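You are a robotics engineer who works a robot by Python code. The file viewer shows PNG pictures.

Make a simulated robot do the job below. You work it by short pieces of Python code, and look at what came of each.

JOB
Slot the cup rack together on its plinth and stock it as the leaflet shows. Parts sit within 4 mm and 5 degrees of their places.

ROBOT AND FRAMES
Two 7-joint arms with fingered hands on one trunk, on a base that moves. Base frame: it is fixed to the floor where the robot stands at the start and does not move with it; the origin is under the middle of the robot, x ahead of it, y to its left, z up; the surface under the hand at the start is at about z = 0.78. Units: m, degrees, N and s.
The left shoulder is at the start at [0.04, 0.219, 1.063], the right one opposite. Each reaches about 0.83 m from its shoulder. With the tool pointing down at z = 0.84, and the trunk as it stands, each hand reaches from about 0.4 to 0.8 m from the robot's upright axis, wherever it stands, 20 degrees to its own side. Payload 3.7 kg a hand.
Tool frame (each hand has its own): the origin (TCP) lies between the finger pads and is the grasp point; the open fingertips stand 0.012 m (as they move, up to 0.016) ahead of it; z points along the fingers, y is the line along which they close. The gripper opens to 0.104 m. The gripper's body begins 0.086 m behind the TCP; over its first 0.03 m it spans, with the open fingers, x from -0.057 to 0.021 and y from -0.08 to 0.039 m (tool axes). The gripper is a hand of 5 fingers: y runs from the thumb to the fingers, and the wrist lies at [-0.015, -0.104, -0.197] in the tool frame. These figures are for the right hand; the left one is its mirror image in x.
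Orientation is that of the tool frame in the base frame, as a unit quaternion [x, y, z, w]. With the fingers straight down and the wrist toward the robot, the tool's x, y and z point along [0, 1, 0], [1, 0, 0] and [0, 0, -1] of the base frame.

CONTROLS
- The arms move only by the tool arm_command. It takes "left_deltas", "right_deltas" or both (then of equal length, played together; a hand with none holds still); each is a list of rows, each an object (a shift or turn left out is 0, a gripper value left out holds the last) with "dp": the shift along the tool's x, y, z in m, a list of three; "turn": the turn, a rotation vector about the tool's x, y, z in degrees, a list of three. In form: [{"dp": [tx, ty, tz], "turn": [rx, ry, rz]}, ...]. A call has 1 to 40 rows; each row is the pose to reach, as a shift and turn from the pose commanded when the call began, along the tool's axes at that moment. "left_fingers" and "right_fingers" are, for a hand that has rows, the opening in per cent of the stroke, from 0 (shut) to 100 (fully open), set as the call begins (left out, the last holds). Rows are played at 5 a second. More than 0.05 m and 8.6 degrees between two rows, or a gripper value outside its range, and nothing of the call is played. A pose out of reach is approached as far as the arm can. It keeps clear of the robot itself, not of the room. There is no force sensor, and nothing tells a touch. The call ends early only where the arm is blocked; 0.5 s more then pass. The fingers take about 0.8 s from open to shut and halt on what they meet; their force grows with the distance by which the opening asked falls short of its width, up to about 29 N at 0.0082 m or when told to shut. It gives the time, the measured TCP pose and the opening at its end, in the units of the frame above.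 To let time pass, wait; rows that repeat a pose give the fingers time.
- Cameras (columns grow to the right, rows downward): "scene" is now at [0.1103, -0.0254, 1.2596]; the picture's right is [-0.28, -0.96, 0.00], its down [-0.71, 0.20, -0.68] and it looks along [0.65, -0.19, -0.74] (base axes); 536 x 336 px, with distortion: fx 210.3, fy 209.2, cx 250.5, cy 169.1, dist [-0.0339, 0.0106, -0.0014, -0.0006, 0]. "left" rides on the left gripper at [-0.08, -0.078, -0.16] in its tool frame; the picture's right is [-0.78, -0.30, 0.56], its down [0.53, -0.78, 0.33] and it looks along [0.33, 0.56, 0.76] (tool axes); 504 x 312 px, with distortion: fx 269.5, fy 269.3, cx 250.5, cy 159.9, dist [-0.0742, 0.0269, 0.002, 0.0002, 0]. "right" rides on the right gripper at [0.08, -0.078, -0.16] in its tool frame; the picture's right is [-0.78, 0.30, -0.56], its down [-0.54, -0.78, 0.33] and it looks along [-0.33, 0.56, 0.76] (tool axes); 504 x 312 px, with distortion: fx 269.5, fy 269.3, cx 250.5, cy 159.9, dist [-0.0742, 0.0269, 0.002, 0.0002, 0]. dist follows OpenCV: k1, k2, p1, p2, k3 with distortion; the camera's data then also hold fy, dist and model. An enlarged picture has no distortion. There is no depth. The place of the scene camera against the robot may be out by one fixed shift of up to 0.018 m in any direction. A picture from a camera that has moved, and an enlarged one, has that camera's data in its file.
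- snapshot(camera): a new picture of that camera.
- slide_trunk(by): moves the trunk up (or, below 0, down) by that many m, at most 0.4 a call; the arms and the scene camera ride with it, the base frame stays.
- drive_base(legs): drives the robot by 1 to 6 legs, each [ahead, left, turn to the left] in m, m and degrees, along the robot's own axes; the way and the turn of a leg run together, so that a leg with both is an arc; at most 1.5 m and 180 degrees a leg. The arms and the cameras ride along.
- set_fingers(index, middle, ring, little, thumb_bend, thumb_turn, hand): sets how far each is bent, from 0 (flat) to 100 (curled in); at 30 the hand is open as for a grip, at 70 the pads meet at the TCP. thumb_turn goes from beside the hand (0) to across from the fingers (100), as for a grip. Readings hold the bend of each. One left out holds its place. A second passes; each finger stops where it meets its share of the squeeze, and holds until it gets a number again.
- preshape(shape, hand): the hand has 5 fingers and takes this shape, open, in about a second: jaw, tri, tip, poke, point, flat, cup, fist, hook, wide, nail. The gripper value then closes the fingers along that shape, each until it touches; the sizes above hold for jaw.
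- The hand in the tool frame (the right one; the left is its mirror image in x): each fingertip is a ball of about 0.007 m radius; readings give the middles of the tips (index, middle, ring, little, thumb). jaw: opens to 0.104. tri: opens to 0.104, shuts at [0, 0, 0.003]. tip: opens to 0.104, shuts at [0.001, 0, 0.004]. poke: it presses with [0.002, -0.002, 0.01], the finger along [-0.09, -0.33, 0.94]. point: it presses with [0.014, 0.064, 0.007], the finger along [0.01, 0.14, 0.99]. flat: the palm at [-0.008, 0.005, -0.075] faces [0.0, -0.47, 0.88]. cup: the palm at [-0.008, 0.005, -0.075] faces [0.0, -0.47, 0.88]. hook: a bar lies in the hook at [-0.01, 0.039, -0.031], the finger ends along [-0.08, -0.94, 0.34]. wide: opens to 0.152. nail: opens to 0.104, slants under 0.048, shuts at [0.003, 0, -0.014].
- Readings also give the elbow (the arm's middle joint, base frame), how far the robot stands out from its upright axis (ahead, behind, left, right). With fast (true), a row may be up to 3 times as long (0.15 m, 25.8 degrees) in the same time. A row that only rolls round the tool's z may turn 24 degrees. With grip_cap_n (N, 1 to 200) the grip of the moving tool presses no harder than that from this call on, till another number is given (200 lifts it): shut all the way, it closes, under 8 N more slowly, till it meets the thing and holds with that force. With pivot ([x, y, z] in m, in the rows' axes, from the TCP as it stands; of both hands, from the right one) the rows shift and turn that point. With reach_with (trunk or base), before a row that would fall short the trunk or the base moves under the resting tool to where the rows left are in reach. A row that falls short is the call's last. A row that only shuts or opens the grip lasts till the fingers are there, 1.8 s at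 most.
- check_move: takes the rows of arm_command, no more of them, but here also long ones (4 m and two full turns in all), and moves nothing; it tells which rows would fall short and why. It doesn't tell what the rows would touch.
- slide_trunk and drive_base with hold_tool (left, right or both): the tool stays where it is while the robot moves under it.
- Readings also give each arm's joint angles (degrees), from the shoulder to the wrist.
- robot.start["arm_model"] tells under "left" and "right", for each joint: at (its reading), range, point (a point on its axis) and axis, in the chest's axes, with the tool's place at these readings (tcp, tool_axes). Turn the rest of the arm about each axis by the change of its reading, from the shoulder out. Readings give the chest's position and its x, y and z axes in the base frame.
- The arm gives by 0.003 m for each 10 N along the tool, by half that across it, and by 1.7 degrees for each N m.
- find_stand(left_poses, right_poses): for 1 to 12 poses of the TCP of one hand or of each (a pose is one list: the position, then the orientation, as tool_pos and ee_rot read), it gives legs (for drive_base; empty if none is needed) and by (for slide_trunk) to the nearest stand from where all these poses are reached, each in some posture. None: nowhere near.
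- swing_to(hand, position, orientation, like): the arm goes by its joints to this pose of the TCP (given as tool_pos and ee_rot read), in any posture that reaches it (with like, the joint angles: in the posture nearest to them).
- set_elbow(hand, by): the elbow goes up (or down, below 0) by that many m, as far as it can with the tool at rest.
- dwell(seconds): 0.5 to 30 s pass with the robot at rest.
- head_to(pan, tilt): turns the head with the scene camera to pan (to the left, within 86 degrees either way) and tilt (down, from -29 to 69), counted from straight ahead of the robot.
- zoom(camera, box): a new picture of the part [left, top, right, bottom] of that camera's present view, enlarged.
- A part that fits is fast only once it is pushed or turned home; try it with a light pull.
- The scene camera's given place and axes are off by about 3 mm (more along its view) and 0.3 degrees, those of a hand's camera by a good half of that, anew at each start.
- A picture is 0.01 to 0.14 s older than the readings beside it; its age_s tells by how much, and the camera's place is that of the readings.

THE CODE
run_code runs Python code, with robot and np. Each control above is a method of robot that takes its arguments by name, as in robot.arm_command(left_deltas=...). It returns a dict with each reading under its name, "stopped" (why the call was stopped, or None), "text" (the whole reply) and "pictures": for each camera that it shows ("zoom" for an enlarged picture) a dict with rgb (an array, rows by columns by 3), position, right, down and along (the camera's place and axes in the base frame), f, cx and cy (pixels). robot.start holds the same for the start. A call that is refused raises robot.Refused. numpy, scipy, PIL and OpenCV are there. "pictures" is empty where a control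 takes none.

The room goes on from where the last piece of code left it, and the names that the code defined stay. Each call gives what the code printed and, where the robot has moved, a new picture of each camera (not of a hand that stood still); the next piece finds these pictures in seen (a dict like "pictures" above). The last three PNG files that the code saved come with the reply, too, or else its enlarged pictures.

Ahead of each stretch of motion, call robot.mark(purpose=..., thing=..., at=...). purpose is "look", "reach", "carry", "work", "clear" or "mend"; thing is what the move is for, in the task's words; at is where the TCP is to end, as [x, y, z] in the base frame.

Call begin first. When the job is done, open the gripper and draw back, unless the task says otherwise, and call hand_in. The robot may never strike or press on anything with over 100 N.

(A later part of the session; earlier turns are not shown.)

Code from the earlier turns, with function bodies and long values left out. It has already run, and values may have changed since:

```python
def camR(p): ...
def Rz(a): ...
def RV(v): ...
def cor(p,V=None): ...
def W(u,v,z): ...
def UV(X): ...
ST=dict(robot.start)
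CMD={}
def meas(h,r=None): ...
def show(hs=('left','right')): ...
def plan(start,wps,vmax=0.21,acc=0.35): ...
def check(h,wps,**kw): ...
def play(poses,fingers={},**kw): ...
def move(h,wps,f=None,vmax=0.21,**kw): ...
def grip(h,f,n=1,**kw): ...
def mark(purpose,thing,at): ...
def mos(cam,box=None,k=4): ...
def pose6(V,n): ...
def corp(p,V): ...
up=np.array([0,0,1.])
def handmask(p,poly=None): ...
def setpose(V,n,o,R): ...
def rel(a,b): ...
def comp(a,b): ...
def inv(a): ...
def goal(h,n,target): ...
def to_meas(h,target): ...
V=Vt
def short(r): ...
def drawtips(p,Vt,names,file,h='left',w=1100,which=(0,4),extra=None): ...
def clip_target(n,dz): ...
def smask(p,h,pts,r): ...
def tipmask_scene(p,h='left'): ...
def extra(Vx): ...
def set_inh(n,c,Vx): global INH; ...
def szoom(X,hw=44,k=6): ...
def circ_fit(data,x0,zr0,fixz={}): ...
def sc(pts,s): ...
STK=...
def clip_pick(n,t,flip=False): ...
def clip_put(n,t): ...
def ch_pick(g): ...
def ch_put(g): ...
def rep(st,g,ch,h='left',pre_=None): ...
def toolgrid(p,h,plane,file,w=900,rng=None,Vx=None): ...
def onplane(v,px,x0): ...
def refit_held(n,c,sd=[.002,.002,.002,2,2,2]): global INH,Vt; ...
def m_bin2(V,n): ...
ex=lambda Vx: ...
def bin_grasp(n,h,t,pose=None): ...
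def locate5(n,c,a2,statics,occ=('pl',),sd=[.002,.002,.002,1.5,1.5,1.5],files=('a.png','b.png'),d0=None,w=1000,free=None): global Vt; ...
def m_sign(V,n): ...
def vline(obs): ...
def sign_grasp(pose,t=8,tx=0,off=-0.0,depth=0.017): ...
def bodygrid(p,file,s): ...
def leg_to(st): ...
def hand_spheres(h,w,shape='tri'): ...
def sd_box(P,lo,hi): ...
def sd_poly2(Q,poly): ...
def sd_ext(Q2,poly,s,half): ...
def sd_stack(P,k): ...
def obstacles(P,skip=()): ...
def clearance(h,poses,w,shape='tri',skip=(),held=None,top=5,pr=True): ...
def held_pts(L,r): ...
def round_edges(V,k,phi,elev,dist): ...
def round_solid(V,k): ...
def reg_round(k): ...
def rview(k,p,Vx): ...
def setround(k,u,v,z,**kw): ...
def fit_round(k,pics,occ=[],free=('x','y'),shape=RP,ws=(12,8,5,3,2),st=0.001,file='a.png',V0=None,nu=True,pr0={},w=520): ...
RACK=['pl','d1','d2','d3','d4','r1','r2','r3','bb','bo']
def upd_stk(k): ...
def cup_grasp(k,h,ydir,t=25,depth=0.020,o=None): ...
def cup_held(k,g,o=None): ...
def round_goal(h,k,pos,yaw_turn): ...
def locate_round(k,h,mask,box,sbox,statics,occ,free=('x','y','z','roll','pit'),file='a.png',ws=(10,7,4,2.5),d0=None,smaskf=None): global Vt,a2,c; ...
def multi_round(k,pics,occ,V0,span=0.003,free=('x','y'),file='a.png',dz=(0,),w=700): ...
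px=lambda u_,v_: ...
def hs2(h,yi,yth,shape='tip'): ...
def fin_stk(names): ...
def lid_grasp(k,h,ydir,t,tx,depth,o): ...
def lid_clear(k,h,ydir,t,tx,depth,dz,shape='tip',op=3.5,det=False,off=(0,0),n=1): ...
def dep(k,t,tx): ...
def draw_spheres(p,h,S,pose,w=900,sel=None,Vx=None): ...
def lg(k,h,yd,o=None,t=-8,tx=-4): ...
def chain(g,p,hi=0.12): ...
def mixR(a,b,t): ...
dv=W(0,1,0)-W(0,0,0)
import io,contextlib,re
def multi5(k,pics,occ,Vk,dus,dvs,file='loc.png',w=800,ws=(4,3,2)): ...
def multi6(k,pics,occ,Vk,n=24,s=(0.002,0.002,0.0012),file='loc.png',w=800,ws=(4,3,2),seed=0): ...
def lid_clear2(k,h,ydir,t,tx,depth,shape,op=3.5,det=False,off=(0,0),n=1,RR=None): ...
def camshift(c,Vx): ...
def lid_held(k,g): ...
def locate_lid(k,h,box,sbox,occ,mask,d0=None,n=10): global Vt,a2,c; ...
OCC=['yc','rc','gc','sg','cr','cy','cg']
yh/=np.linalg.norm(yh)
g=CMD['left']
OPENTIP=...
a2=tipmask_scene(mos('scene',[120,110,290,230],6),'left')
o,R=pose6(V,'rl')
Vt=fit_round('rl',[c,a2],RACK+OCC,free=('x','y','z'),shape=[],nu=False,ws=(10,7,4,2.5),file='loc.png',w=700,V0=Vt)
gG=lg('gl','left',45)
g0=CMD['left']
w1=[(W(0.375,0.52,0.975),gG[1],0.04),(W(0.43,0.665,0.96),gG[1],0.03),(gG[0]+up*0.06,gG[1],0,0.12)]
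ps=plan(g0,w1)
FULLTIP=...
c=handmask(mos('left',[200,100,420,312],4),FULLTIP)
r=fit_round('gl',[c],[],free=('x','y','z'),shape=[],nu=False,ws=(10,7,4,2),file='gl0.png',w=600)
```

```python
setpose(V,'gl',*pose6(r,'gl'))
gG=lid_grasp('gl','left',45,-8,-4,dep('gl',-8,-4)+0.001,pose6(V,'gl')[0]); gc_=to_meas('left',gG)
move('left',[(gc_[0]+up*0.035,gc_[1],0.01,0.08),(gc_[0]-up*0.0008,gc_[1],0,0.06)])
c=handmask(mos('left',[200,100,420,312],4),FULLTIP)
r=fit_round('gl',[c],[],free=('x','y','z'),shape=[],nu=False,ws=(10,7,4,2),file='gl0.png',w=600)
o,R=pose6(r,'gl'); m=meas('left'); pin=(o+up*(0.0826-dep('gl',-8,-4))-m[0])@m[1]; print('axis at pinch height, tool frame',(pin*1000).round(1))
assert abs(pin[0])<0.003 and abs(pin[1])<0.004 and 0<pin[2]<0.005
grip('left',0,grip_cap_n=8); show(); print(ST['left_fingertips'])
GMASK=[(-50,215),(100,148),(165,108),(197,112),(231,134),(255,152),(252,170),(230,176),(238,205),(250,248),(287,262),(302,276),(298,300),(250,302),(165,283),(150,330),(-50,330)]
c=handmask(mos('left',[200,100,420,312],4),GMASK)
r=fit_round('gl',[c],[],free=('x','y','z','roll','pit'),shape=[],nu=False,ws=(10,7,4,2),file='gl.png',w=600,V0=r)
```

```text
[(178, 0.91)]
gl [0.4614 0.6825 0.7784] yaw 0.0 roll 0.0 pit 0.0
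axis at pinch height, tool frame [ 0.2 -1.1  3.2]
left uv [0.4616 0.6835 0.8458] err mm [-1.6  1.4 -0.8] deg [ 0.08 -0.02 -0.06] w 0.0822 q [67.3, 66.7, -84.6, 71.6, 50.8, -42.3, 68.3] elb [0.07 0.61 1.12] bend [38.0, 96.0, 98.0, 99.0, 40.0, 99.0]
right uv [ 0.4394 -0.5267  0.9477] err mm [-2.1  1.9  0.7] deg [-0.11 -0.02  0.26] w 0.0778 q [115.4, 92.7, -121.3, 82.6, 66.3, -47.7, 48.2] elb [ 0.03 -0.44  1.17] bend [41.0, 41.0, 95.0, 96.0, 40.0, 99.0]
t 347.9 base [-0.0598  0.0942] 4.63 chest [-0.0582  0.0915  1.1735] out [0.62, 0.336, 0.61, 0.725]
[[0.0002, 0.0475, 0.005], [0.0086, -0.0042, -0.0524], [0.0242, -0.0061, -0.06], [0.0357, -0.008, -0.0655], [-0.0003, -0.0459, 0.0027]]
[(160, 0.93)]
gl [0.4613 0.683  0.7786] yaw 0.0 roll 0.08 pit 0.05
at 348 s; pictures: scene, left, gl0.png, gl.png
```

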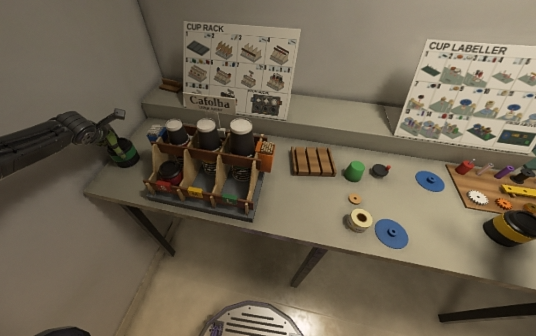

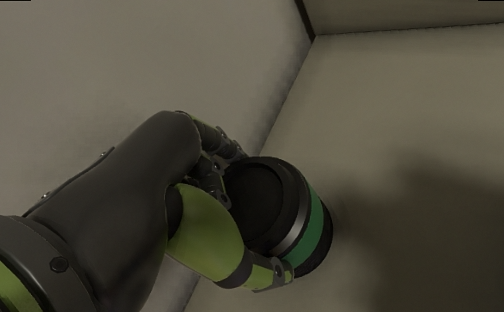

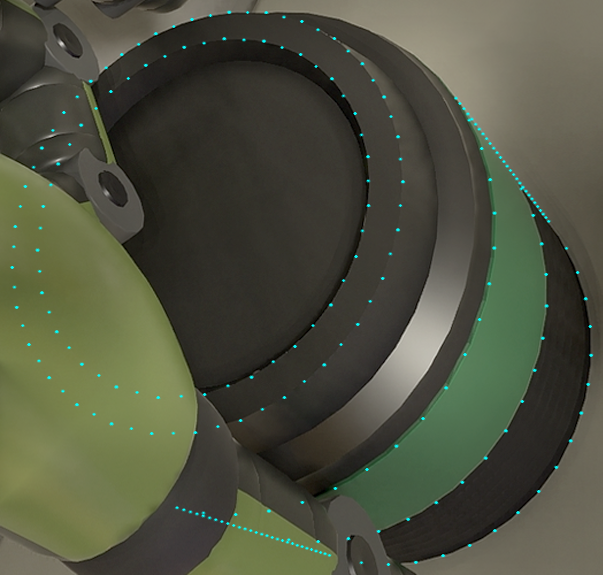

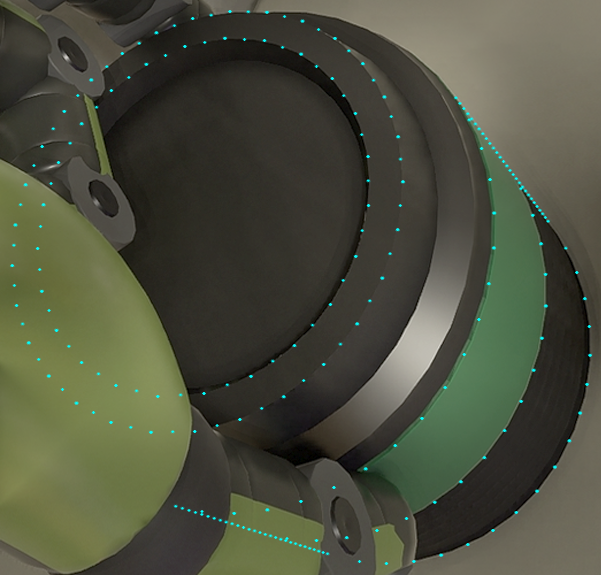

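```python
setpose(V,'gl',*pose6(r,'gl')); INH=rel(meas('left'),pose6(V,'gl')); print(INH[0])
def lid_pts(k):
    RR=V[k+'_R']; L=[]
    for z,r_ in [(z,RR) for z in np.linspace(0,0.070,15)]+[(0.0826,V[k+'_rt']+0.001)]:
        L+=[[r_*np.cos(a),r_*np.sin(a),z] for a in np.linspace(0,2*np.pi,72,endpoint=False)]
    return np.array(L)
LP=lid_pts('gl'); R0l=pose6(V,'gl')[1]; R0l=RV(np.degrees(np.cross(R0l[:,2],up)))@R0l
SKIP=('rl','gl','yl','lwall','bwall','table','shelf','leaflet','plinth','gc','yc','rc','sg','bb','bo','r3')
def lidpose(u,v,z,tilt,yaw,Rl): return W(u,v,z),RV(-tilt*dv)@Rz(yaw)@Rl
def clr(h,pose,S,LP):
    g=comp(pose,inv(INH)); D=obstacles(UV(LP@pose[1].T+pose[0]),skip=SKIP); a=min((float(d.min())*1000,n) for n,d in D.items())
    D=obstacles(UV(S[:,:3]@g[1].T+g[0]),skip=SKIP); b=min((float((d-S[:,3]).min())*1000,n) for n,d in D.items())
    return a,b
S_=hs2('left',47,46.5,'tip')
print(UV(lidpose(0,0,0,5,0,R0l)[1][:,2]))
for z in (0.89,0.875,0.865,0.855,0.845,0.835,0.825,0.818,0.812,0.806,0.804):
    best=[]
    for tilt in (0,2,4,6,8,10):
        if z-0.042*np.sin(np.radians(tilt))<0.8035: continue
        bb=[]
        for u in np.arange(0.384,0.403,0.001):
            a,b=clr('left',lidpose(u,0.2433,z,tilt,3,R0l),S_,LP); bb.append((round(min(a[0],b[0]),1),round(u,3),round(a[0],1),a[1],round(b[0],1),b[1]))
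        best.append((tilt,)+max(bb))
    print(z); [print('   ',b) for b in best]
```

```text
[ 0.0093 -0.0054  0.0663]
[-0.0872 -0.      0.9962]
0.89
    (0, 6.0, np.float64(0.384), 6.0, 'r2', 21.2, 'd3')
    (2, 6.1, np.float64(0.384), 6.1, 'r2', 22.5, 'd3')
    (4, 6.1, np.float64(0.384), 6.1, 'd4', 23.9, 'd3')
    (6, 6.1, np.float64(0.384), 6.1, 'd4', 25.4, 'd3')
    (8, 6.2, np.float64(0.384), 6.2, 'd4', 27.0, 'd3')
    (10, 6.2, np.float64(0.384), 6.2, 'd4', 28.6, 'd3')
0.875
    (0, 5.1, np.float64(0.384), 5.1, 'd4', 8.8, 'd3')
    (2, 5.1, np.float64(0.385), 5.1, 'd4', 9.9, 'd3')
    (4, 5.1, np.float64(0.385), 5.1, 'd4', 11.3, 'd3')
    (6, 4.9, np.float64(0.386), 4.9, 'cg', 12.5, 'd3')
    (8, 3.5, np.float64(0.388), 3.5, 'cg', 13.2, 'd3')
    (10, 2.4, np.float64(0.39), 2.4, 'r2', 14.0, 'd3')
0.865
    (0, 0.0, np.float64(0.39), 0.0, 'r2', 2.5, 'r2')
    (2, 0.8, np.float64(0.39), 0.8, 'cg', 4.2, 'd3')
    (4, 0.9, np.float64(0.391), 0.9, 'r2', 4.4, 'd3')
    (6, 1.4, np.float64(0.391), 1.4, 'cg', 5.1, 'd3')
    (8, 1.4, np.float64(0.391), 1.4, 'cg', 6.2, 'd3')
    (10, 2.1, np.float64(0.392), 2.1, 'r2', 7.1, 'd3')
0.855
    (0, 0.0, np.float64(0.39), 0.0, 'r2', 1.9, 'r2')
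    (2, 0.4, np.float64(0.39), 0.4, 'cg', 3.3, 'd3')
    (4, 1.1, np.float64(0.391), 1.1, 'cg', 3.5, 'd3')
    (6, 1.4, np.float64(0.392), 1.4, 'cg', 3.9, 'd3')
    (8, 1.6, np.float64(0.393), 1.6, 'r2', 3.9, 'd3')
    (10, 1.9, np.float64(0.394), 1.9, 'r2', 4.1, 'd3')
0.845
    (0, 0.0, np.float64(0.39), 0.0, 'r2', 0.1, 'r2')
    (2, 0.6, np.float64(0.391), 0.6, 'r2', 1.2, 'd3')
    (4, 1.2, np.float64(0.392), 1.3, 'r2', 1.2, 'd3')
    (6, 1.4, np.float64(0.393), 1.4, 'cg', 1.6, 'd3')
    (8, 1.7, np.float64(0.394), 1.7, 'cg', 2.4, 'd3')
    (10, 1.9, np.float64(0.395), 1.9, 'cg', 3.3, 'd3')
0.835
    (0, 0.0, np.float64(0.39), 0.0, 'r2', 0.1, 'r2')
    (2, 0.7, np.float64(0.391), 0.7, 'cg', 1.2, 'd3')
    (4, 1.0, np.float64(0.393), 1.0, 'r2', 1.2, 'd3')
    (6, 1.2, np.float64(0.394), 1.3, 'cg', 1.2, 'd3')
    (8, 1.2, np.float64(0.396), 1.4, 'r2', 1.2, 'd3')
    (10, 1.2, np.float64(0.398), 1.4, 'r2', 1.2, 'd3')
0.825
    (0, 0.0, np.float64(0.39), 0.0, 'r2', 0.1, 'r2')
    (2, 0.4, np.float64(0.391), 0.4, 'cg', 1.2, 'd3')
    (4, 1.0, np.float64(0.393), 1.0, 'cg', 1.2, 'd3')
    (6, 1.2, np.float64(0.395), 1.3, 'cg', 1.2, 'd3')
    (8, 1.2, np.float64(0.397), 1.8, 'r2', 1.2, 'd3')
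    (10, 1.2, np.float64(0.399), 2.1, 'r2', 1.2, 'd3')
0.818
    (0, 0.1, np.float64(0.39), 0.7, 'cg', 0.1, 'r2')
    (2, 0.6, np.float64(0.392), 0.6, 'r2', 1.1, 'r2')
    (4, 1.0, np.float64(0.394), 1.0, 'r2', 1.2, 'd3')
    (6, 1.2, np.float64(0.396), 1.6, 'r2', 1.2, 'd3')
    (8, 1.2, np.float64(0.399), 1.2, 'r2', 1.2, 'd3')
    (10, 1.2, np.float64(0.4), 1.8, 'cg', 1.2, 'd3')
0.812
    (0, 0.1, np.float64(0.39), 0.7, 'cg', 0.1, 'r2')
    (2, 0.8, np.float64(0.392), 0.8, 'cg', 1.1, 'r2')
    (4, 1.0, np.float64(0.395), 2.0, 'cg', 1.0, 'r2')
    (6, 1.2, np.float64(0.397), 2.2, 'cg', 1.2, 'd3')
    (8, 1.2, np.float64(0.4), 2.6, 'r2', 1.2, 'd3')
    (10, 1.2, np.float64(0.403), 1.6, 'r2', 1.2, 'd3')
0.806
    (0, 0.1, np.float64(0.39), 0.7, 'cg', 0.1, 'r2')
    (2, 0.7, np.float64(0.392), 0.7, 'cg', 1.1, 'r2')
0.804
    (0, 0.3, np.float64(0.39), 0.7, 'cg', 0.3, 'r2')
at 348 s; pictures: none, as the robot has not moved
```

```python
held=lid_held('gl',meas('left')); g0=CMD['left']
def axu(z,t): return 0.38965+(0.878-z)*np.tan(np.radians(t))
gH=goal('left','gl',lidpose(axu(0.886,8)-0.001,0.2433,0.886,8,3,R0l))
gA=goal('left','gl',lidpose(0.362,0.245,0.945,8,3,R0l))
gB=goal('left','gl',lidpose(0.360,0.55,0.935,2,1,R0l))
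gA2=goal('left','gl',lidpose(axu(0.92,8)-0.005,0.2433,0.92,8,3,R0l))
w2=[(g0[0]+up*0.10,g0[1],0.04,0.15),(gB[0],gB[1],0.06),(gA[0],gA[1],0.02),(gA2[0],gA2[1],0.008,0.08),(gH[0],gH[1],0,0.05)]
ps=plan(g0,w2); print(len(ps))
clearance('left',[g0]+ps,0.080,'tip',skip=('gl',),held=held,top=8)
gF=goal('left','gl',lidpose(0.39,0.243,0.804,0,3,R0l)); gM=goal('left','gl',lidpose(axu(0.822,8),0.243,0.822,8,3,R0l))
check('left',w2+[(gM[0],gM[1]),(gF[0],gF[1])])
```

```text
22
[(0.3, 'table', 'row 0.0', 'held'), (1.4, 'r2', 'row 22.0', 'held'), (3.6, 'd4', 'row 22.0', 'held'), (7.1, 'd3', 'row 21.7', 'held'), (11.7, 'gc', 'row 22.0', 'held'), (15.3, 'cg', 'row 22.0', 'held'), (16.7, 'd1', 'row 9.7', 'held'), (20.5, 'lwall', 'row 1.0', (49, 22, -80))]
29 every row is in reach
left fingertips at the last pose, as now bent (base frame): [[0.49, 0.119, 0.87], [0.434, 0.108, 0.922], [0.422, 0.12, 0.927], [0.416, 0.131, 0.931], [0.409, 0.075, 0.866]]
at 348 s; pictures: scene
```

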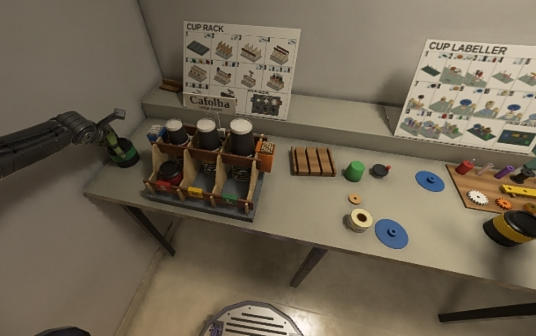

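```python
gH=goal('left','gl',lidpose(axu(0.895,8)-0.003,0.244,0.895,8,3,R0l))
w2=[(g0[0]+up*0.10,g0[1],0.04,0.15),(gB[0],gB[1],0.06),(gA[0],gA[1],0.02),(gA2[0],gA2[1],0.008,0.08),(gH[0],gH[1],0,0.05)]
mark('carry','green lid stack',gF[0])
move('left',w2,grip_cap_n=8); show(); print(ST['left_fingertips'])
OCC=['yc','rc','gc','sg','cr','cy','cg','rl']
locate_lid('gl','left',[200,0,504,312],[120,110,300,230],OCC,GMASK)
```

```text
left uv [0.3757 0.2447 0.9622] err mm [-1.   1.5 -0.2] deg [0.16 0.31 0.  ] w 0.0812 q [98.1, 27.6, -107.8, 126.7, 49.7, -105.0, 146.7] elb [0.24 0.47 1.21] bend [39.0, 100.0, 100.0, 100.0, 40.0, 99.0]
right uv [ 0.4405 -0.5275  0.948 ] err mm [-0.9  1.1  1. ] deg [-0.08  0.14  0.27] w 0.0778 q [112.1, 92.7, -118.4, 82.9, 66.2, -47.5, 48.6] elb [ 0.04 -0.44  1.17] bend [41.0, 41.0, 95.0, 96.0, 40.0, 99.0]
t 352.5 base [-0.0598  0.0942] 4.63 chest [-0.0588  0.0899  1.1754] out [0.495, 0.335, 0.415, 0.726]
[[0.0002, 0.0475, 0.005], [0.0095, -0.0022, -0.0578], [0.0257, -0.005, -0.0655], [0.037, -0.0065, -0.0698], [-0.0003, -0.0459, 0.0027]]
[('left', 'pl', 35, 0.94), ('left', 'd2', 9, 0.78), ('left', 'd3', 31, 0.94), ('left', 'd4', 158, 0.8), ('left', 'r1', 14, 0.79), ('left', 'r2', 60, 0.87), ('left', 'r3', 22, 0.82), ('left', 'bo', 117, 0.71), ('scene', 'pl', 104, 0.67), ('scene', 'd1', 65, 0.89), ('scene', 'd2', 50, 0.9), ('scene', 'd3', 38, 0.79), ('scene', 'd4', 48, 0.73), ('scene', 'r1', 106, 0.92), ('scene', 'r2', 37, 0.43), ('scene', 'r3', 17, 0.71), ('scene', 'bb', 9, 0.22), ('scene', 'bo', 34, 0.59)]
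left shift [ 0.1 -1.9  0.4] [-0.14 -0.1  -0.02]
scene shift [-0.9  0.2 -0.2] [ 0.01 -0.03  0.01]
[(153, 0.89), (12, 0.42)]
gl [0.3856 0.2448 0.8946] yaw 3.03 roll -0.19 pit -8.13
top [0.3739 0.2444 0.9764] INH [ 0.0113 -0.0033  0.0676]
at 352 s; pictures: scene, left, a.png, loc.png
```

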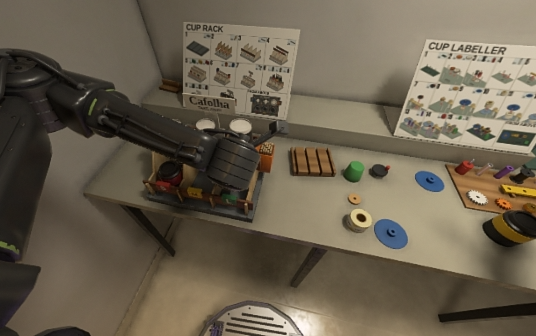

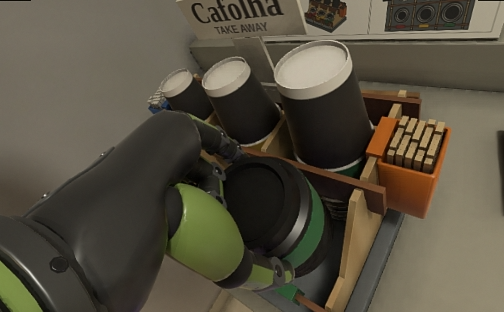

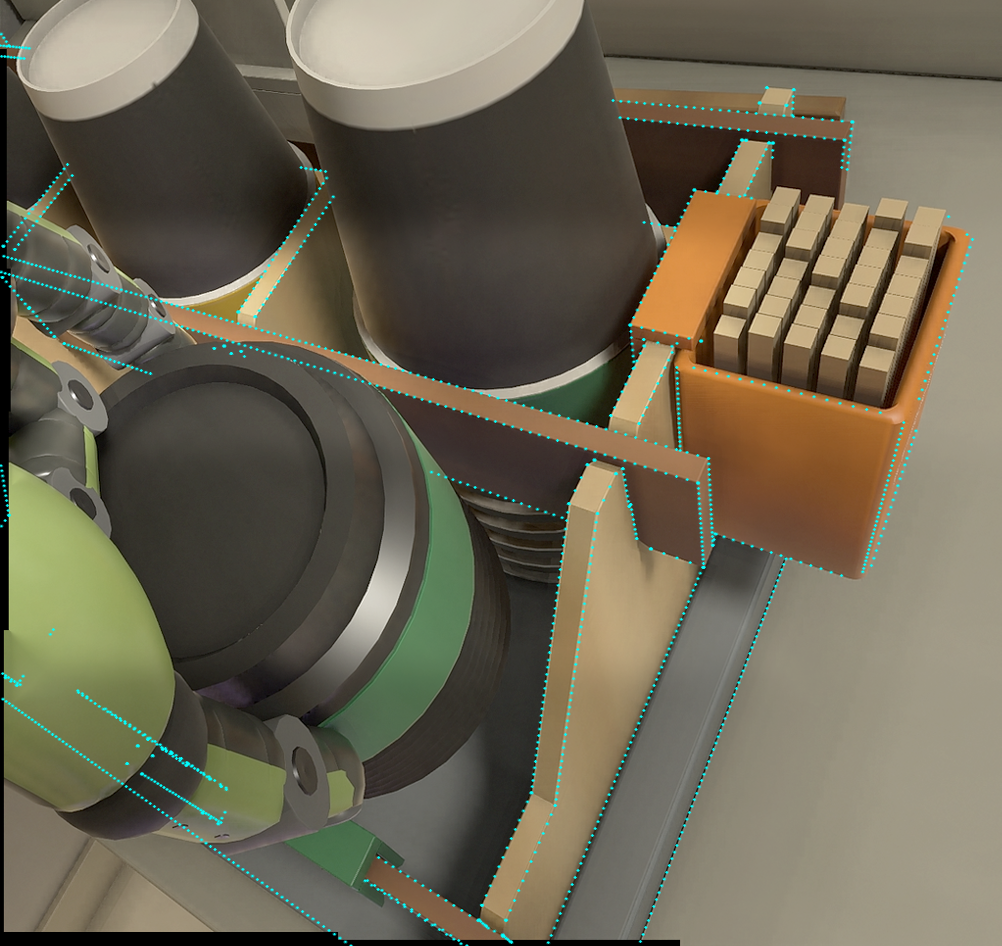

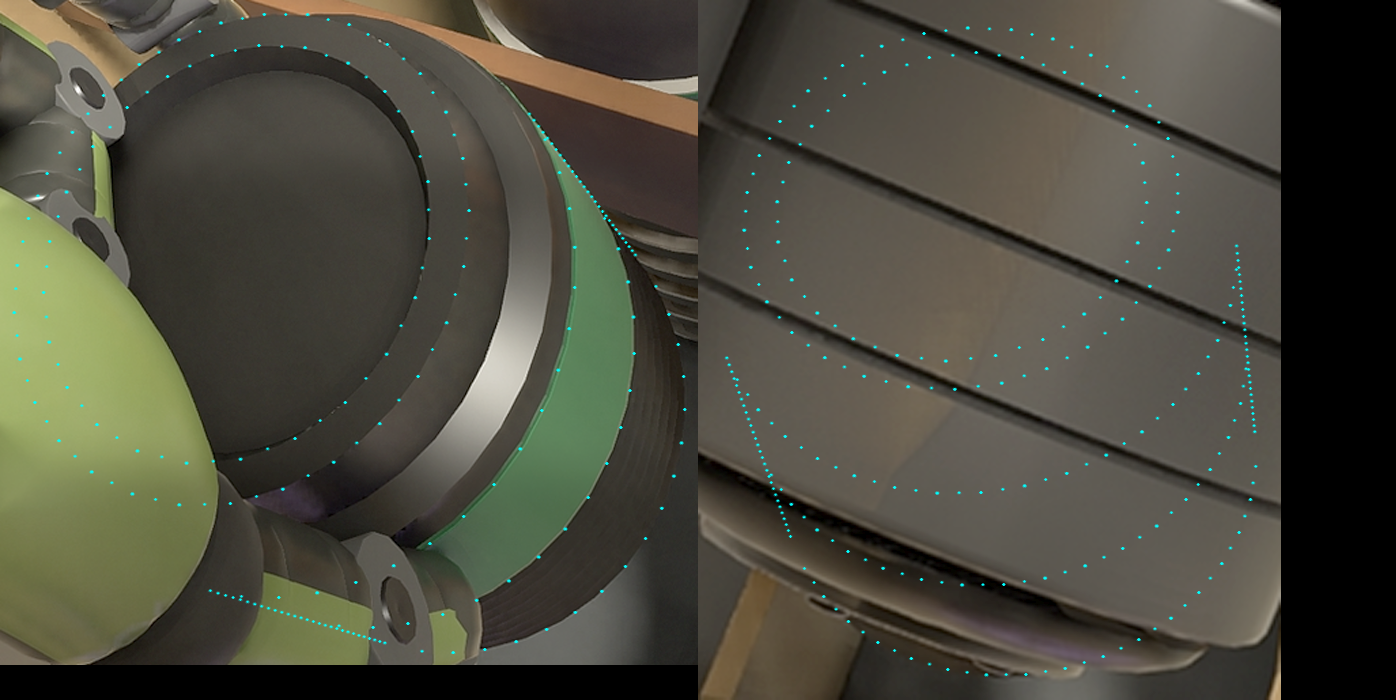

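```python
INH_pick=(np.array([0.0093,-0.0054,0.0663]),None)
def locate_lid1(k,h,box,occ,mask,d0=None,n=8,INH0=None,new=True,statics=None):
    global c,Vt
    if new: c=handmask(mos(h,box,4),mask)
    setpose(V,k,*comp(meas(h),INH if INH0 is None else INH0))
    locate5(None,c,None,statics or RACK,occ=tuple(occ)+(k,),files=('a.png',),d0=d0)
    A=(cor(c)['position'],camR(cor(c))); B=(corp(c,Vt)['position'],camR(corp(c,Vt))); setpose(Vt,k,*comp(B,rel(A,pose6(V,k))))
    with contextlib.redirect_stdout(io.StringIO()): Vt=fit_round(k,[c],RACK+list(occ),free=('x','y','z','roll','pit'),shape=[],nu=False,ws=(10,7,4,2.5),file='tmp.png',w=100,V0=Vt)
    Vt=multi6(k,[c],RACK+list(occ),Vt,n=n,s=(0.001,0.001,0.001),w=700)
    setpose(V,k,*pose6(Vt,k)); set_inh(k,c,Vt); o,R=pose6(V,k); print('top',UV(o+R[:,2]*V[k+'_H']),'INH',INH[0])
locate_lid1('gl','left',None,OCC,GMASK,new=False,n=12)
```

```text
[('left', 'pl', 35, 0.94), ('left', 'd2', 9, 0.78), ('left', 'd3', 31, 0.97), ('left', 'd4', 158, 0.79), ('left', 'r1', 14, 0.79), ('left', 'r2', 60, 0.87), ('left', 'r3', 23, 0.78), ('left', 'bo', 116, 0.72)]
left shift [ 0.1 -2.   0.5] [-0.13 -0.09  0.  ]
136 [(152, 0.72)] [0.3856 0.2449 0.8942] [0.3741 0.2447 0.9759]
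135 [(156, 0.89)] [0.3855 0.2448 0.8947] [0.3738 0.2444 0.9764]
135 [(156, 0.9)] [0.3855 0.2448 0.8947] [0.3738 0.2444 0.9764]
135 [(156, 0.9)] [0.3855 0.2448 0.8947] [0.3738 0.2444 0.9764]
[(156, 0.92)]
gl [0.3855 0.2448 0.8947] yaw 2.93 roll -0.16 pit -8.09
top [0.3738 0.2444 0.9764] INH [ 0.0113 -0.0033  0.0675]
at 352 s; pictures: a.png, tmp.png, loc.png
```

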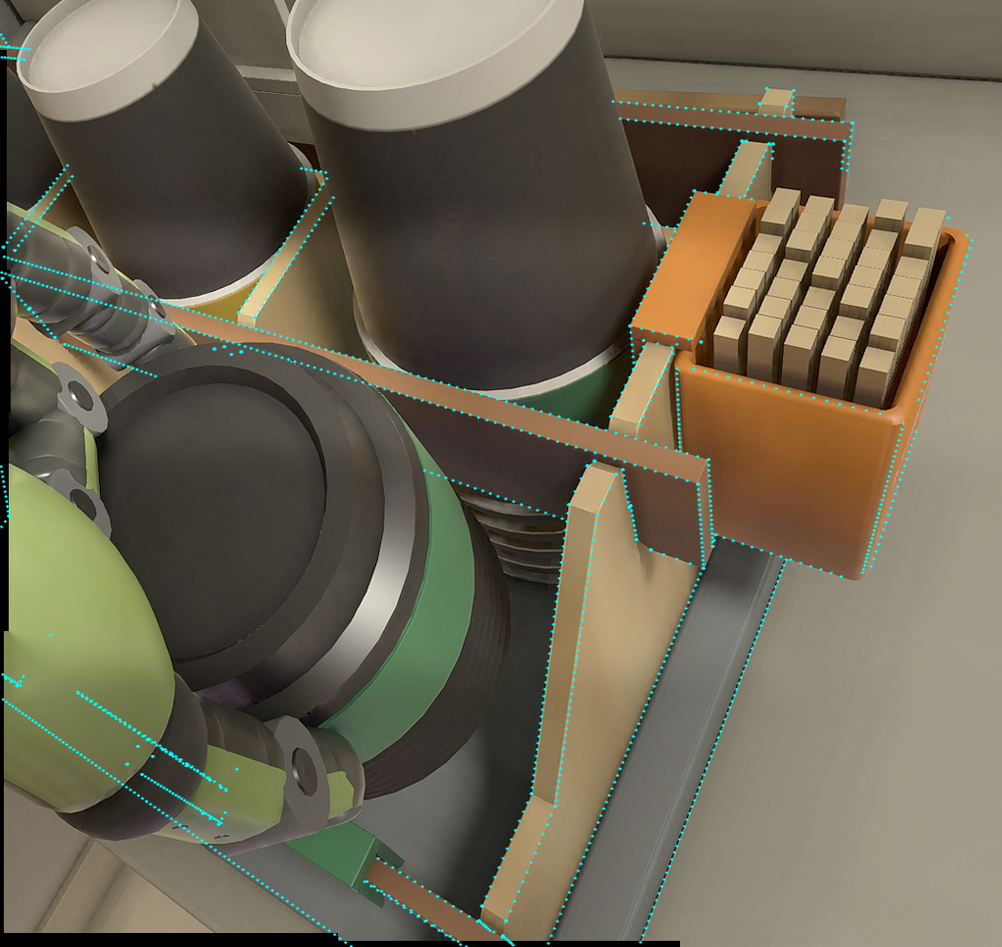

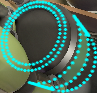

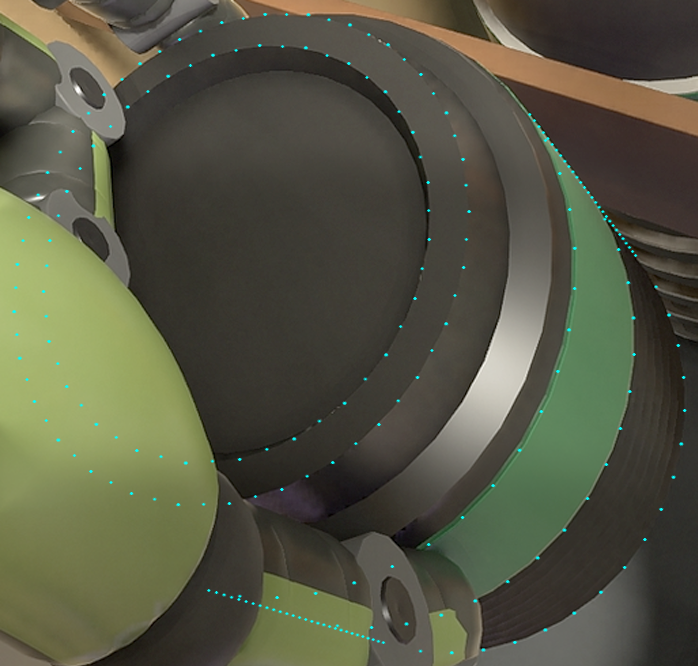

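```python
def tgt(z,t,u=None,v=0.2433):
    return goal('left','gl',lidpose(axu(z,t) if u is None else u,v,z,t,3,R0l))
a_=tgt(0.880,8,axu(0.880,8)+0.0002); b_=tgt(0.862,8,axu(0.862,8)+0.0002)
move('left',[(a_[0],a_[1],0.004,0.03),(b_[0],b_[1],0,0.025)]); show()
locate_lid1('gl','left',[200,0,504,312],OCC,GMASK,d0=(0,-2,0.5),n=6); print('line',axu(UV(pose6(V,'gl')[0])[2],8))
```

```text
left uv [0.3822 0.242  0.93  ] err mm [-1.2 -0.1  0.3] deg [-0.08  0.09  0.04] w 0.0812 q [94.7, 26.4, -111.4, 124.1, 45.0, -102.3, 148.6] elb [0.24 0.46 1.2 ] bend [39.0, 100.0, 100.0, 100.0, 40.0, 99.0]
right uv [ 0.4405 -0.5275  0.948 ] err mm [-0.9  1.1  1. ] deg [-0.08  0.14  0.27] w 0.0778 q [112.0, 92.7, -118.5, 82.9, 66.1, -47.3, 48.7] elb [ 0.03 -0.44  1.17] bend [41.0, 41.0, 95.0, 96.0, 40.0, 99.0]
t 354.3 base [-0.0598  0.0942] 4.63 chest [-0.0572  0.0905  1.1762] out [0.498, 0.334, 0.41, 0.726]
[('left', 'pl', 36, 1.0), ('left', 'd3', 34, 0.91), ('left', 'd4', 173, 0.8), ('left', 'r1', 4, 1.0), ('left', 'r2', 67, 0.78), ('left', 'r3', 20, 0.85), ('left', 'bo', 121, 0.44)]
left shift [ 0.3 -0.5  0.4] [-0.15 -0.03 -0.03]
139 [(161, 0.91)] [0.3916 0.2424 0.8618] [0.3798 0.2427 0.9435]
139 [(161, 0.91)] [0.3916 0.2424 0.8618] [0.3798 0.2427 0.9435]
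139 [(161, 0.91)] [0.3916 0.2424 0.8618] [0.3798 0.2427 0.9435]
139 [(161, 0.91)] [0.3916 0.2424 0.8618] [0.3798 0.2427 0.9435]
[(161, 0.91)]
gl [0.3916 0.2424 0.8618] yaw 3.03 roll -0.58 pit -8.25
top [0.3798 0.2427 0.9435] INH [ 0.0116 -0.0039  0.068 ]
line 0.3919313545508992
at 354 s; pictures: scene, left, a.png, tmp.png, loc.png
```

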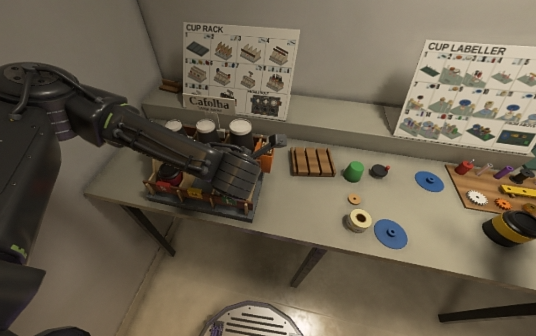

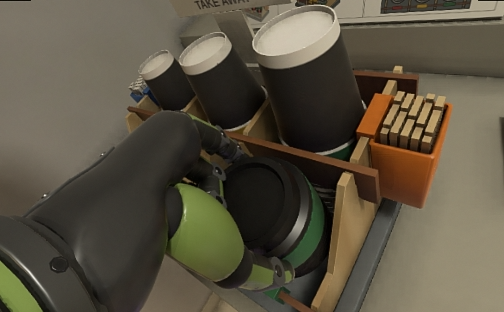

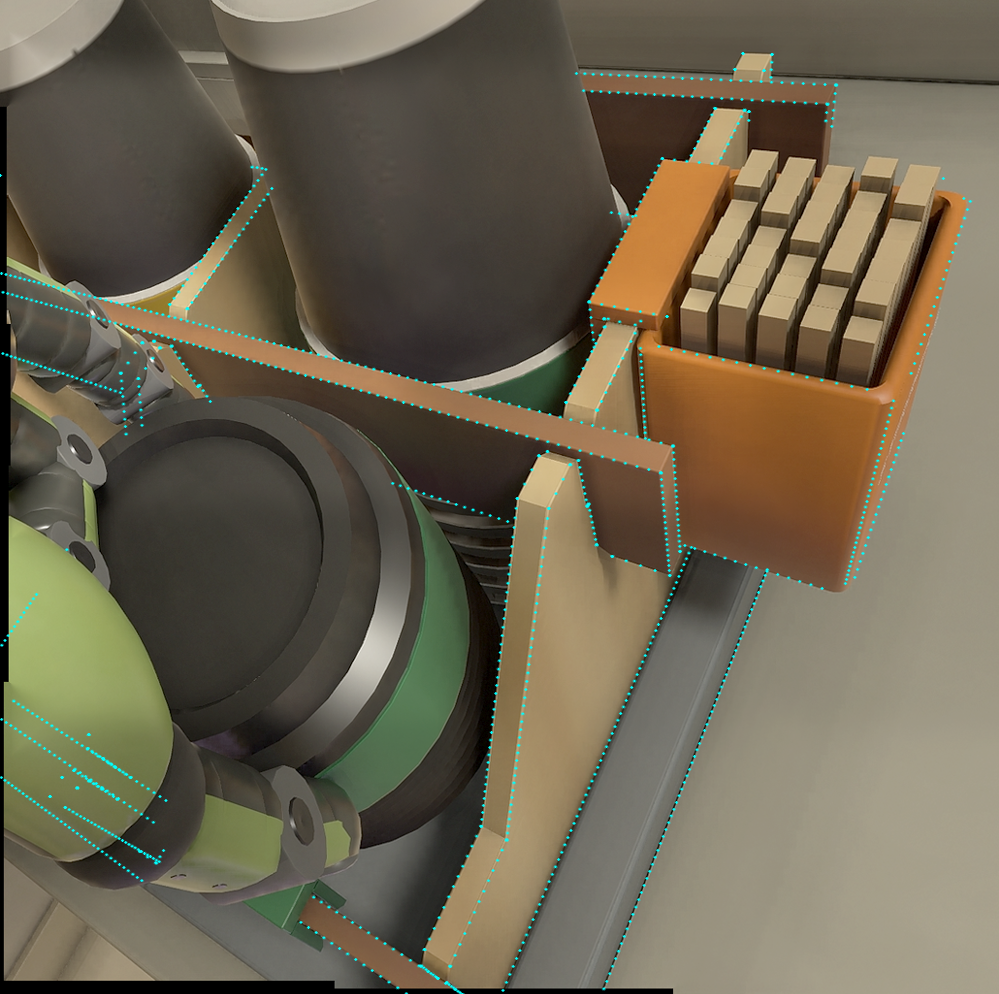

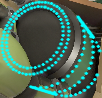

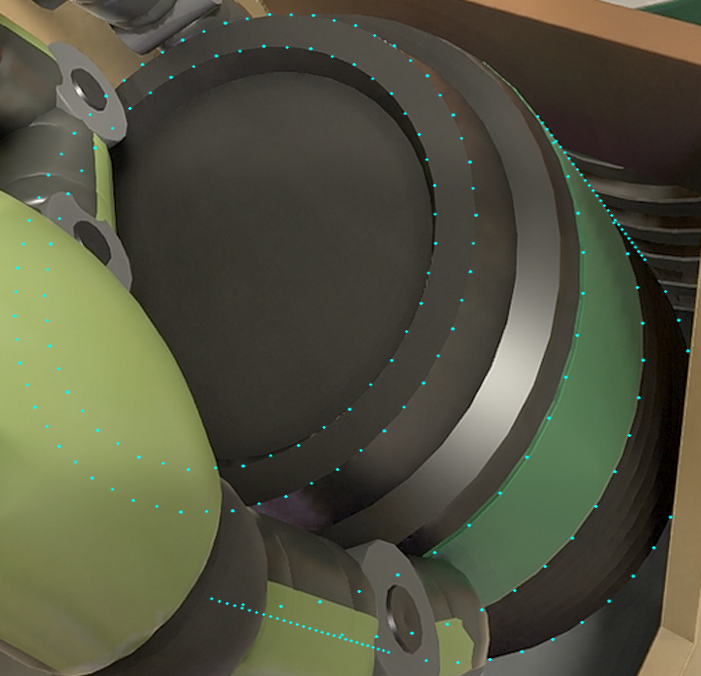

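```python
S_=hs2('left',47.5,46,'tip'); So=hs2('left',50,50.5,'tip')
Rl_now=pose6(V,'gl')[1]
def clr2(pose,S):
    g=comp(pose,inv(INH)); D=obstacles(UV(S[:,:3]@g[1].T+g[0]),skip=SKIP); return [(round(float((d-S[:,3]).min())*1000,1),n) for n,d in sorted(D.items(),key=lambda x:(x[1]-S[:,3]).min())[:4]]
for yaw in (3,4.5,6):
    print('yaw',yaw)
    for z,t,u in ((0.84,8,axu(0.84,8)),(0.824,8,axu(0.824,8)),(0.815,4,0.3938),(0.81,2,0.3919),(0.805,0,0.39)):
        print('  ',z,t,clr2(lidpose(u,0.2433,z,t,yaw,R0l),S_))
    print('   open',clr2(lidpose(0.39,0.2433,0.805,0,yaw,R0l),So))
```

```text
yaw 3
   0.84 8 [(3.1, 'd3'), (6.0, 'r2'), (26.4, 'd4'), (27.8, 'cg')]
   0.824 8 [(3.0, 'd3'), (3.8, 'r2'), (14.8, 'd4'), (16.7, 'cg')]
   0.815 4 [(1.3, 'r2'), (3.0, 'd3'), (9.2, 'd4'), (13.7, 'cg')]
   0.81 2 [(0.1, 'r2'), (3.0, 'd3'), (6.3, 'd4'), (11.6, 'r1')]
   0.805 0 [(-1.0, 'r2'), (3.0, 'd3'), (3.8, 'd4'), (10.0, 'r1')]
   open [(-1.8, 'r2'), (0.9, 'd4'), (2.0, 'd3'), (7.2, 'r1')]
yaw 4.5
   0.84 8 [(2.4, 'd3'), (6.9, 'r2'), (25.5, 'd4'), (28.6, 'cg')]
   0.824 8 [(2.1, 'd3'), (4.7, 'r2'), (14.6, 'd4'), (17.7, 'cg')]
   0.815 4 [(2.1, 'd3'), (2.2, 'r2'), (8.8, 'd4'), (14.5, 'r1')]
   0.81 2 [(1.0, 'r2'), (2.1, 'd3'), (5.8, 'd4'), (12.4, 'r1')]
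   0.805 0 [(-0.0, 'r2'), (2.1, 'd3'), (3.2, 'd4'), (10.9, 'r1')]
   open [(-0.8, 'r2'), (0.3, 'd4'), (1.1, 'd3'), (8.1, 'r1')]
yaw 6
   0.84 8 [(1.8, 'd3'), (7.8, 'r2'), (24.6, 'd4'), (29.3, 'cg')]
   0.824 8 [(1.3, 'd3'), (5.6, 'r2'), (14.4, 'd4'), (18.7, 'cg')]
   0.815 4 [(1.3, 'd3'), (3.1, 'r2'), (8.5, 'd4'), (15.3, 'r1')]
   0.81 2 [(1.3, 'd3'), (2.0, 'r2'), (5.3, 'd4'), (13.3, 'r1')]
   0.805 0 [(0.9, 'r2'), (1.3, 'd3'), (2.6, 'd4'), (11.8, 'r1')]
   open [(-0.2, 'd4'), (0.1, 'r2'), (0.3, 'd3'), (9.1, 'r1')]
at 354 s; pictures: none, as the robot has not moved
```

```python
def tgt(z,t,u=None,v=0.2433,yaw=5.5):
    return goal('left','gl',lidpose(axu(z,t) if u is None else u,v,z,t,yaw,R0l))
P_=[tgt(0.845,8,yaw=4.5,v=0.2431),tgt(0.824,8,axu(0.824,8)-0.0003),tgt(0.815,4,0.3936),tgt(0.81,2,0.3917),tgt(0.8055,0,0.3898)]
move('left',[(P_[0][0],P_[0][1],0.005,0.035),(P_[1][0],P_[1][1],0.004,0.035),(P_[2][0],P_[2][1],0.002,0.03),(P_[3][0],P_[3][1],0.002,0.03),(P_[4][0],P_[4][1],0,0.025)]); show(); print(ST['left_fingertips'])
locate_lid1('gl','left',[200,0,504,312],OCC,GMASK,d0=(0,-1,0.5),n=8)
```

```text
left uv [0.3892 0.2433 0.8741] err mm [-2.4  0.5  0. ] deg [ 0.15 -0.01 -0.36] w 0.0812 q [89.8, 23.9, -112.4, 114.2, 48.4, -97.2, 144.2] elb [0.25 0.45 1.17] bend [39.0, 100.0, 100.0, 100.0, 40.0, 99.0]
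right uv [ 0.4405 -0.5275  0.948 ] err mm [-0.9  1.1  1. ] deg [-0.08  0.14  0.27] w 0.0778 q [112.2, 92.7, -118.3, 83.0, 66.2, -47.7, 48.5] elb [ 0.03 -0.44  1.17] bend [41.0, 41.0, 95.0, 96.0, 40.0, 99.0]
t 357.6 base [-0.0598  0.0942] 4.63 chest [-0.0575  0.0898  1.1741] out [0.506, 0.336, 0.397, 0.726]
[[0.0002, 0.0475, 0.005], [0.0095, -0.0022, -0.0578], [0.0257, -0.005, -0.0655], [0.037, -0.0065, -0.0698], [-0.0003, -0.0459, 0.0027]]
[('left', 'pl', 38, 0.79), ('left', 'd3', 33, 1.0), ('left', 'd4', 161, 0.88), ('left', 'r1', 6, 0.83), ('left', 'r2', 98, 0.77), ('left', 'r3', 3, 1.0), ('left', 'bo', 141, 0.62)]
left shift [-0.6  0.2 -0.6] [-0.19 -0.08  0.03]
71 [(78, 0.62)] [0.3835 0.2462 0.7993] [0.389  0.2454 0.8817]
71 [(78, 0.64)] [0.3833 0.2462 0.7994] [0.389  0.2454 0.8818]
70 [(78, 0.65)] [0.3835 0.2462 0.7992] [0.389  0.2454 0.8816]
70 [(77, 0.64)] [0.3835 0.2462 0.7994] [0.389  0.2454 0.8818]
[(78, 0.62)]
gl [0.3834 0.2462 0.7994] yaw 5.16 roll 0.95 pit 3.81
top [0.389  0.2454 0.8817] INH [ 0.0166 -0.0059  0.0721]
at 358 s; pictures: scene, left, a.png, tmp.png, loc.png
```

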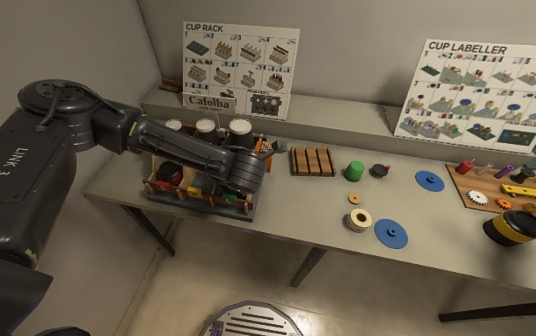

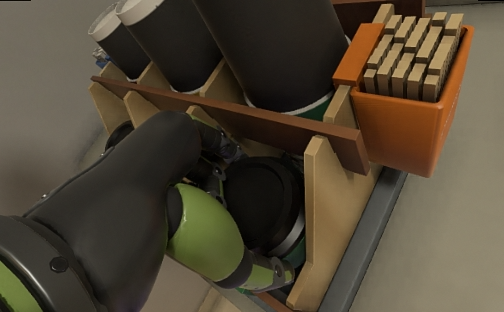

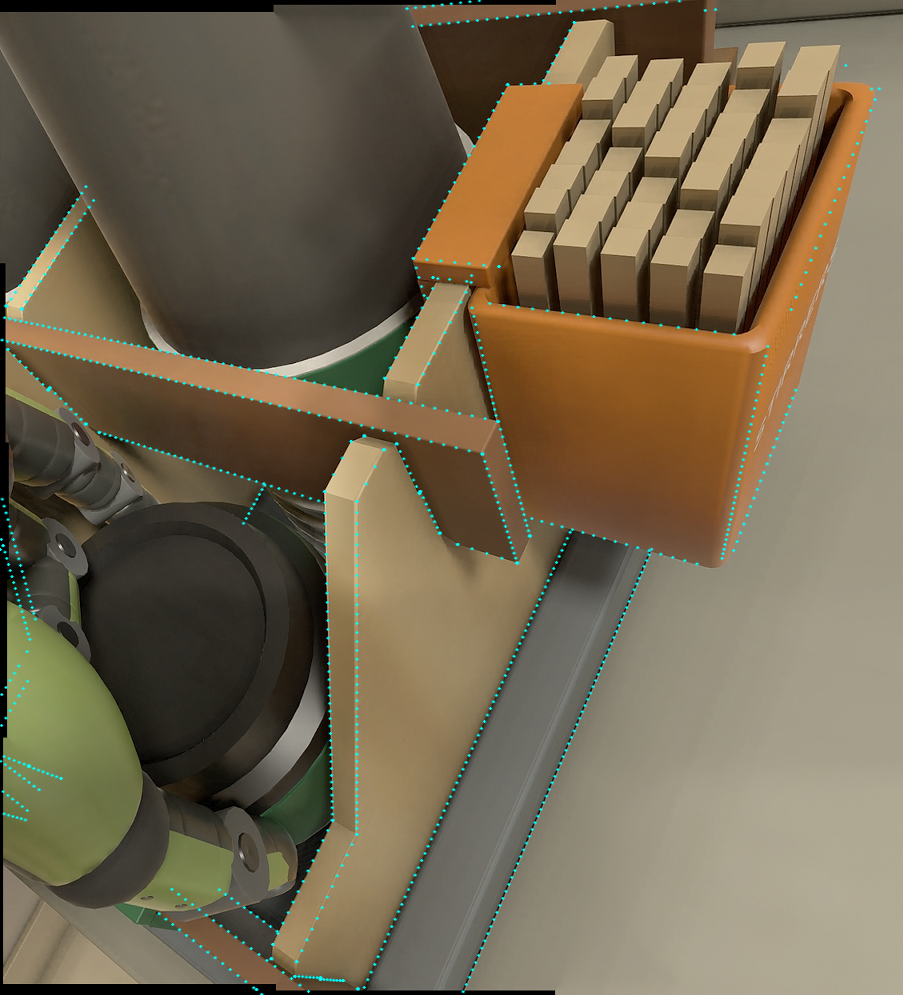

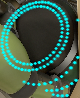

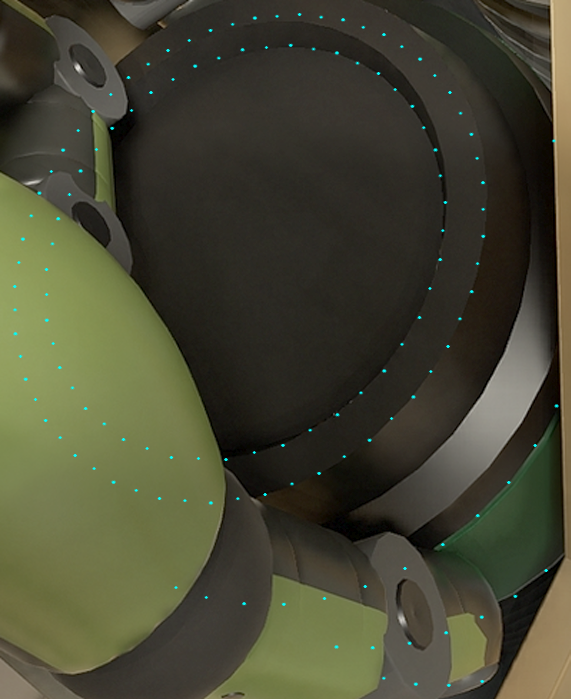

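```python
Vk=dict(Vt); outs=[]
for u0 in (0.387,0.389,0.391):
  for z0 in (0.8035,0.806):
    V0=dict(Vk); setpose(V0,'gl',*lidpose(u0,0.2443,z0,0,5.5,R0l)); so=io.StringIO()
    with contextlib.redirect_stdout(so): r=fit_round('gl',[c],RACK+OCC,free=('x','y','z'),shape=[],nu=False,ws=(4,3,2),file='tmp.png',w=100,V0=V0)
    print(so.getvalue().replace('\n',' ')); outs.append((eval(so.getvalue().split('\n')[0])[0][0],r))
r=max(outs,key=lambda x:x[0])[1]
r=fit_round('gl',[c],RACK+OCC,free=('x','y','z'),shape=[],nu=False,ws=(3,2.5,2),file='loc.png',w=700,V0=r)
```

```text
[(49, 0.51)] gl [0.3891 0.2454 0.7993] yaw 5.5 roll 0.0 pit 0.0 
[(29, 0.55)] gl [0.388  0.2437 0.8041] yaw 5.5 roll 0.0 pit 0.0 
[(64, 0.75)] gl [0.3896 0.2443 0.8013] yaw 5.5 roll 0.0 pit 0.0 
[(32, 0.59)] gl [0.3906 0.2471 0.8017] yaw 5.5 roll 0.0 pit 0.0 
[(85, 0.72)] gl [0.3901 0.2428 0.8045] yaw 5.5 roll 0.0 pit 0.0 
[(33, 0.48)] gl [0.3923 0.2479 0.7976] yaw 5.5 roll 0.0 pit 0.0 
[(92, 0.84)]
gl [0.3897 0.2419 0.806 ] yaw 5.5 roll 0.0 pit 0.0
at 358 s; pictures: tmp.png, loc.png
```

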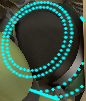

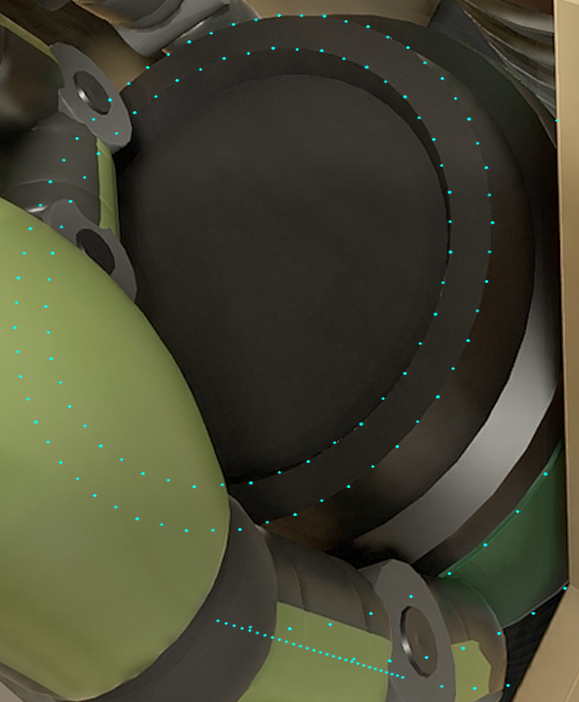

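```python
setpose(V,'gl',*pose6(r,'gl'))
g=CMD['left']; g=(g[0]-0.0012*up+0.0006*dv,g[1])
mark('clear','green lid stack',g[0]+up*0.09)
play({'left':[g]},{'left':85}); print(ST['left_gripper_width'],ST['left_fingertips'])
print(ST['t'])
cr_=mos('left',[200,100,340,312],4)
```

```text
0.0877 [[-0.0003, 0.0504, 0.0038], [0.0095, -0.0022, -0.0578], [0.0257, -0.005, -0.0655], [0.037, -0.0065, -0.0698], [-0.0009, -0.0491, 0.003]]
358.3
at 358 s; pictures: scene, left, 2463_zoom.png, 2464_zoom.png, 2465_zoom.png
```

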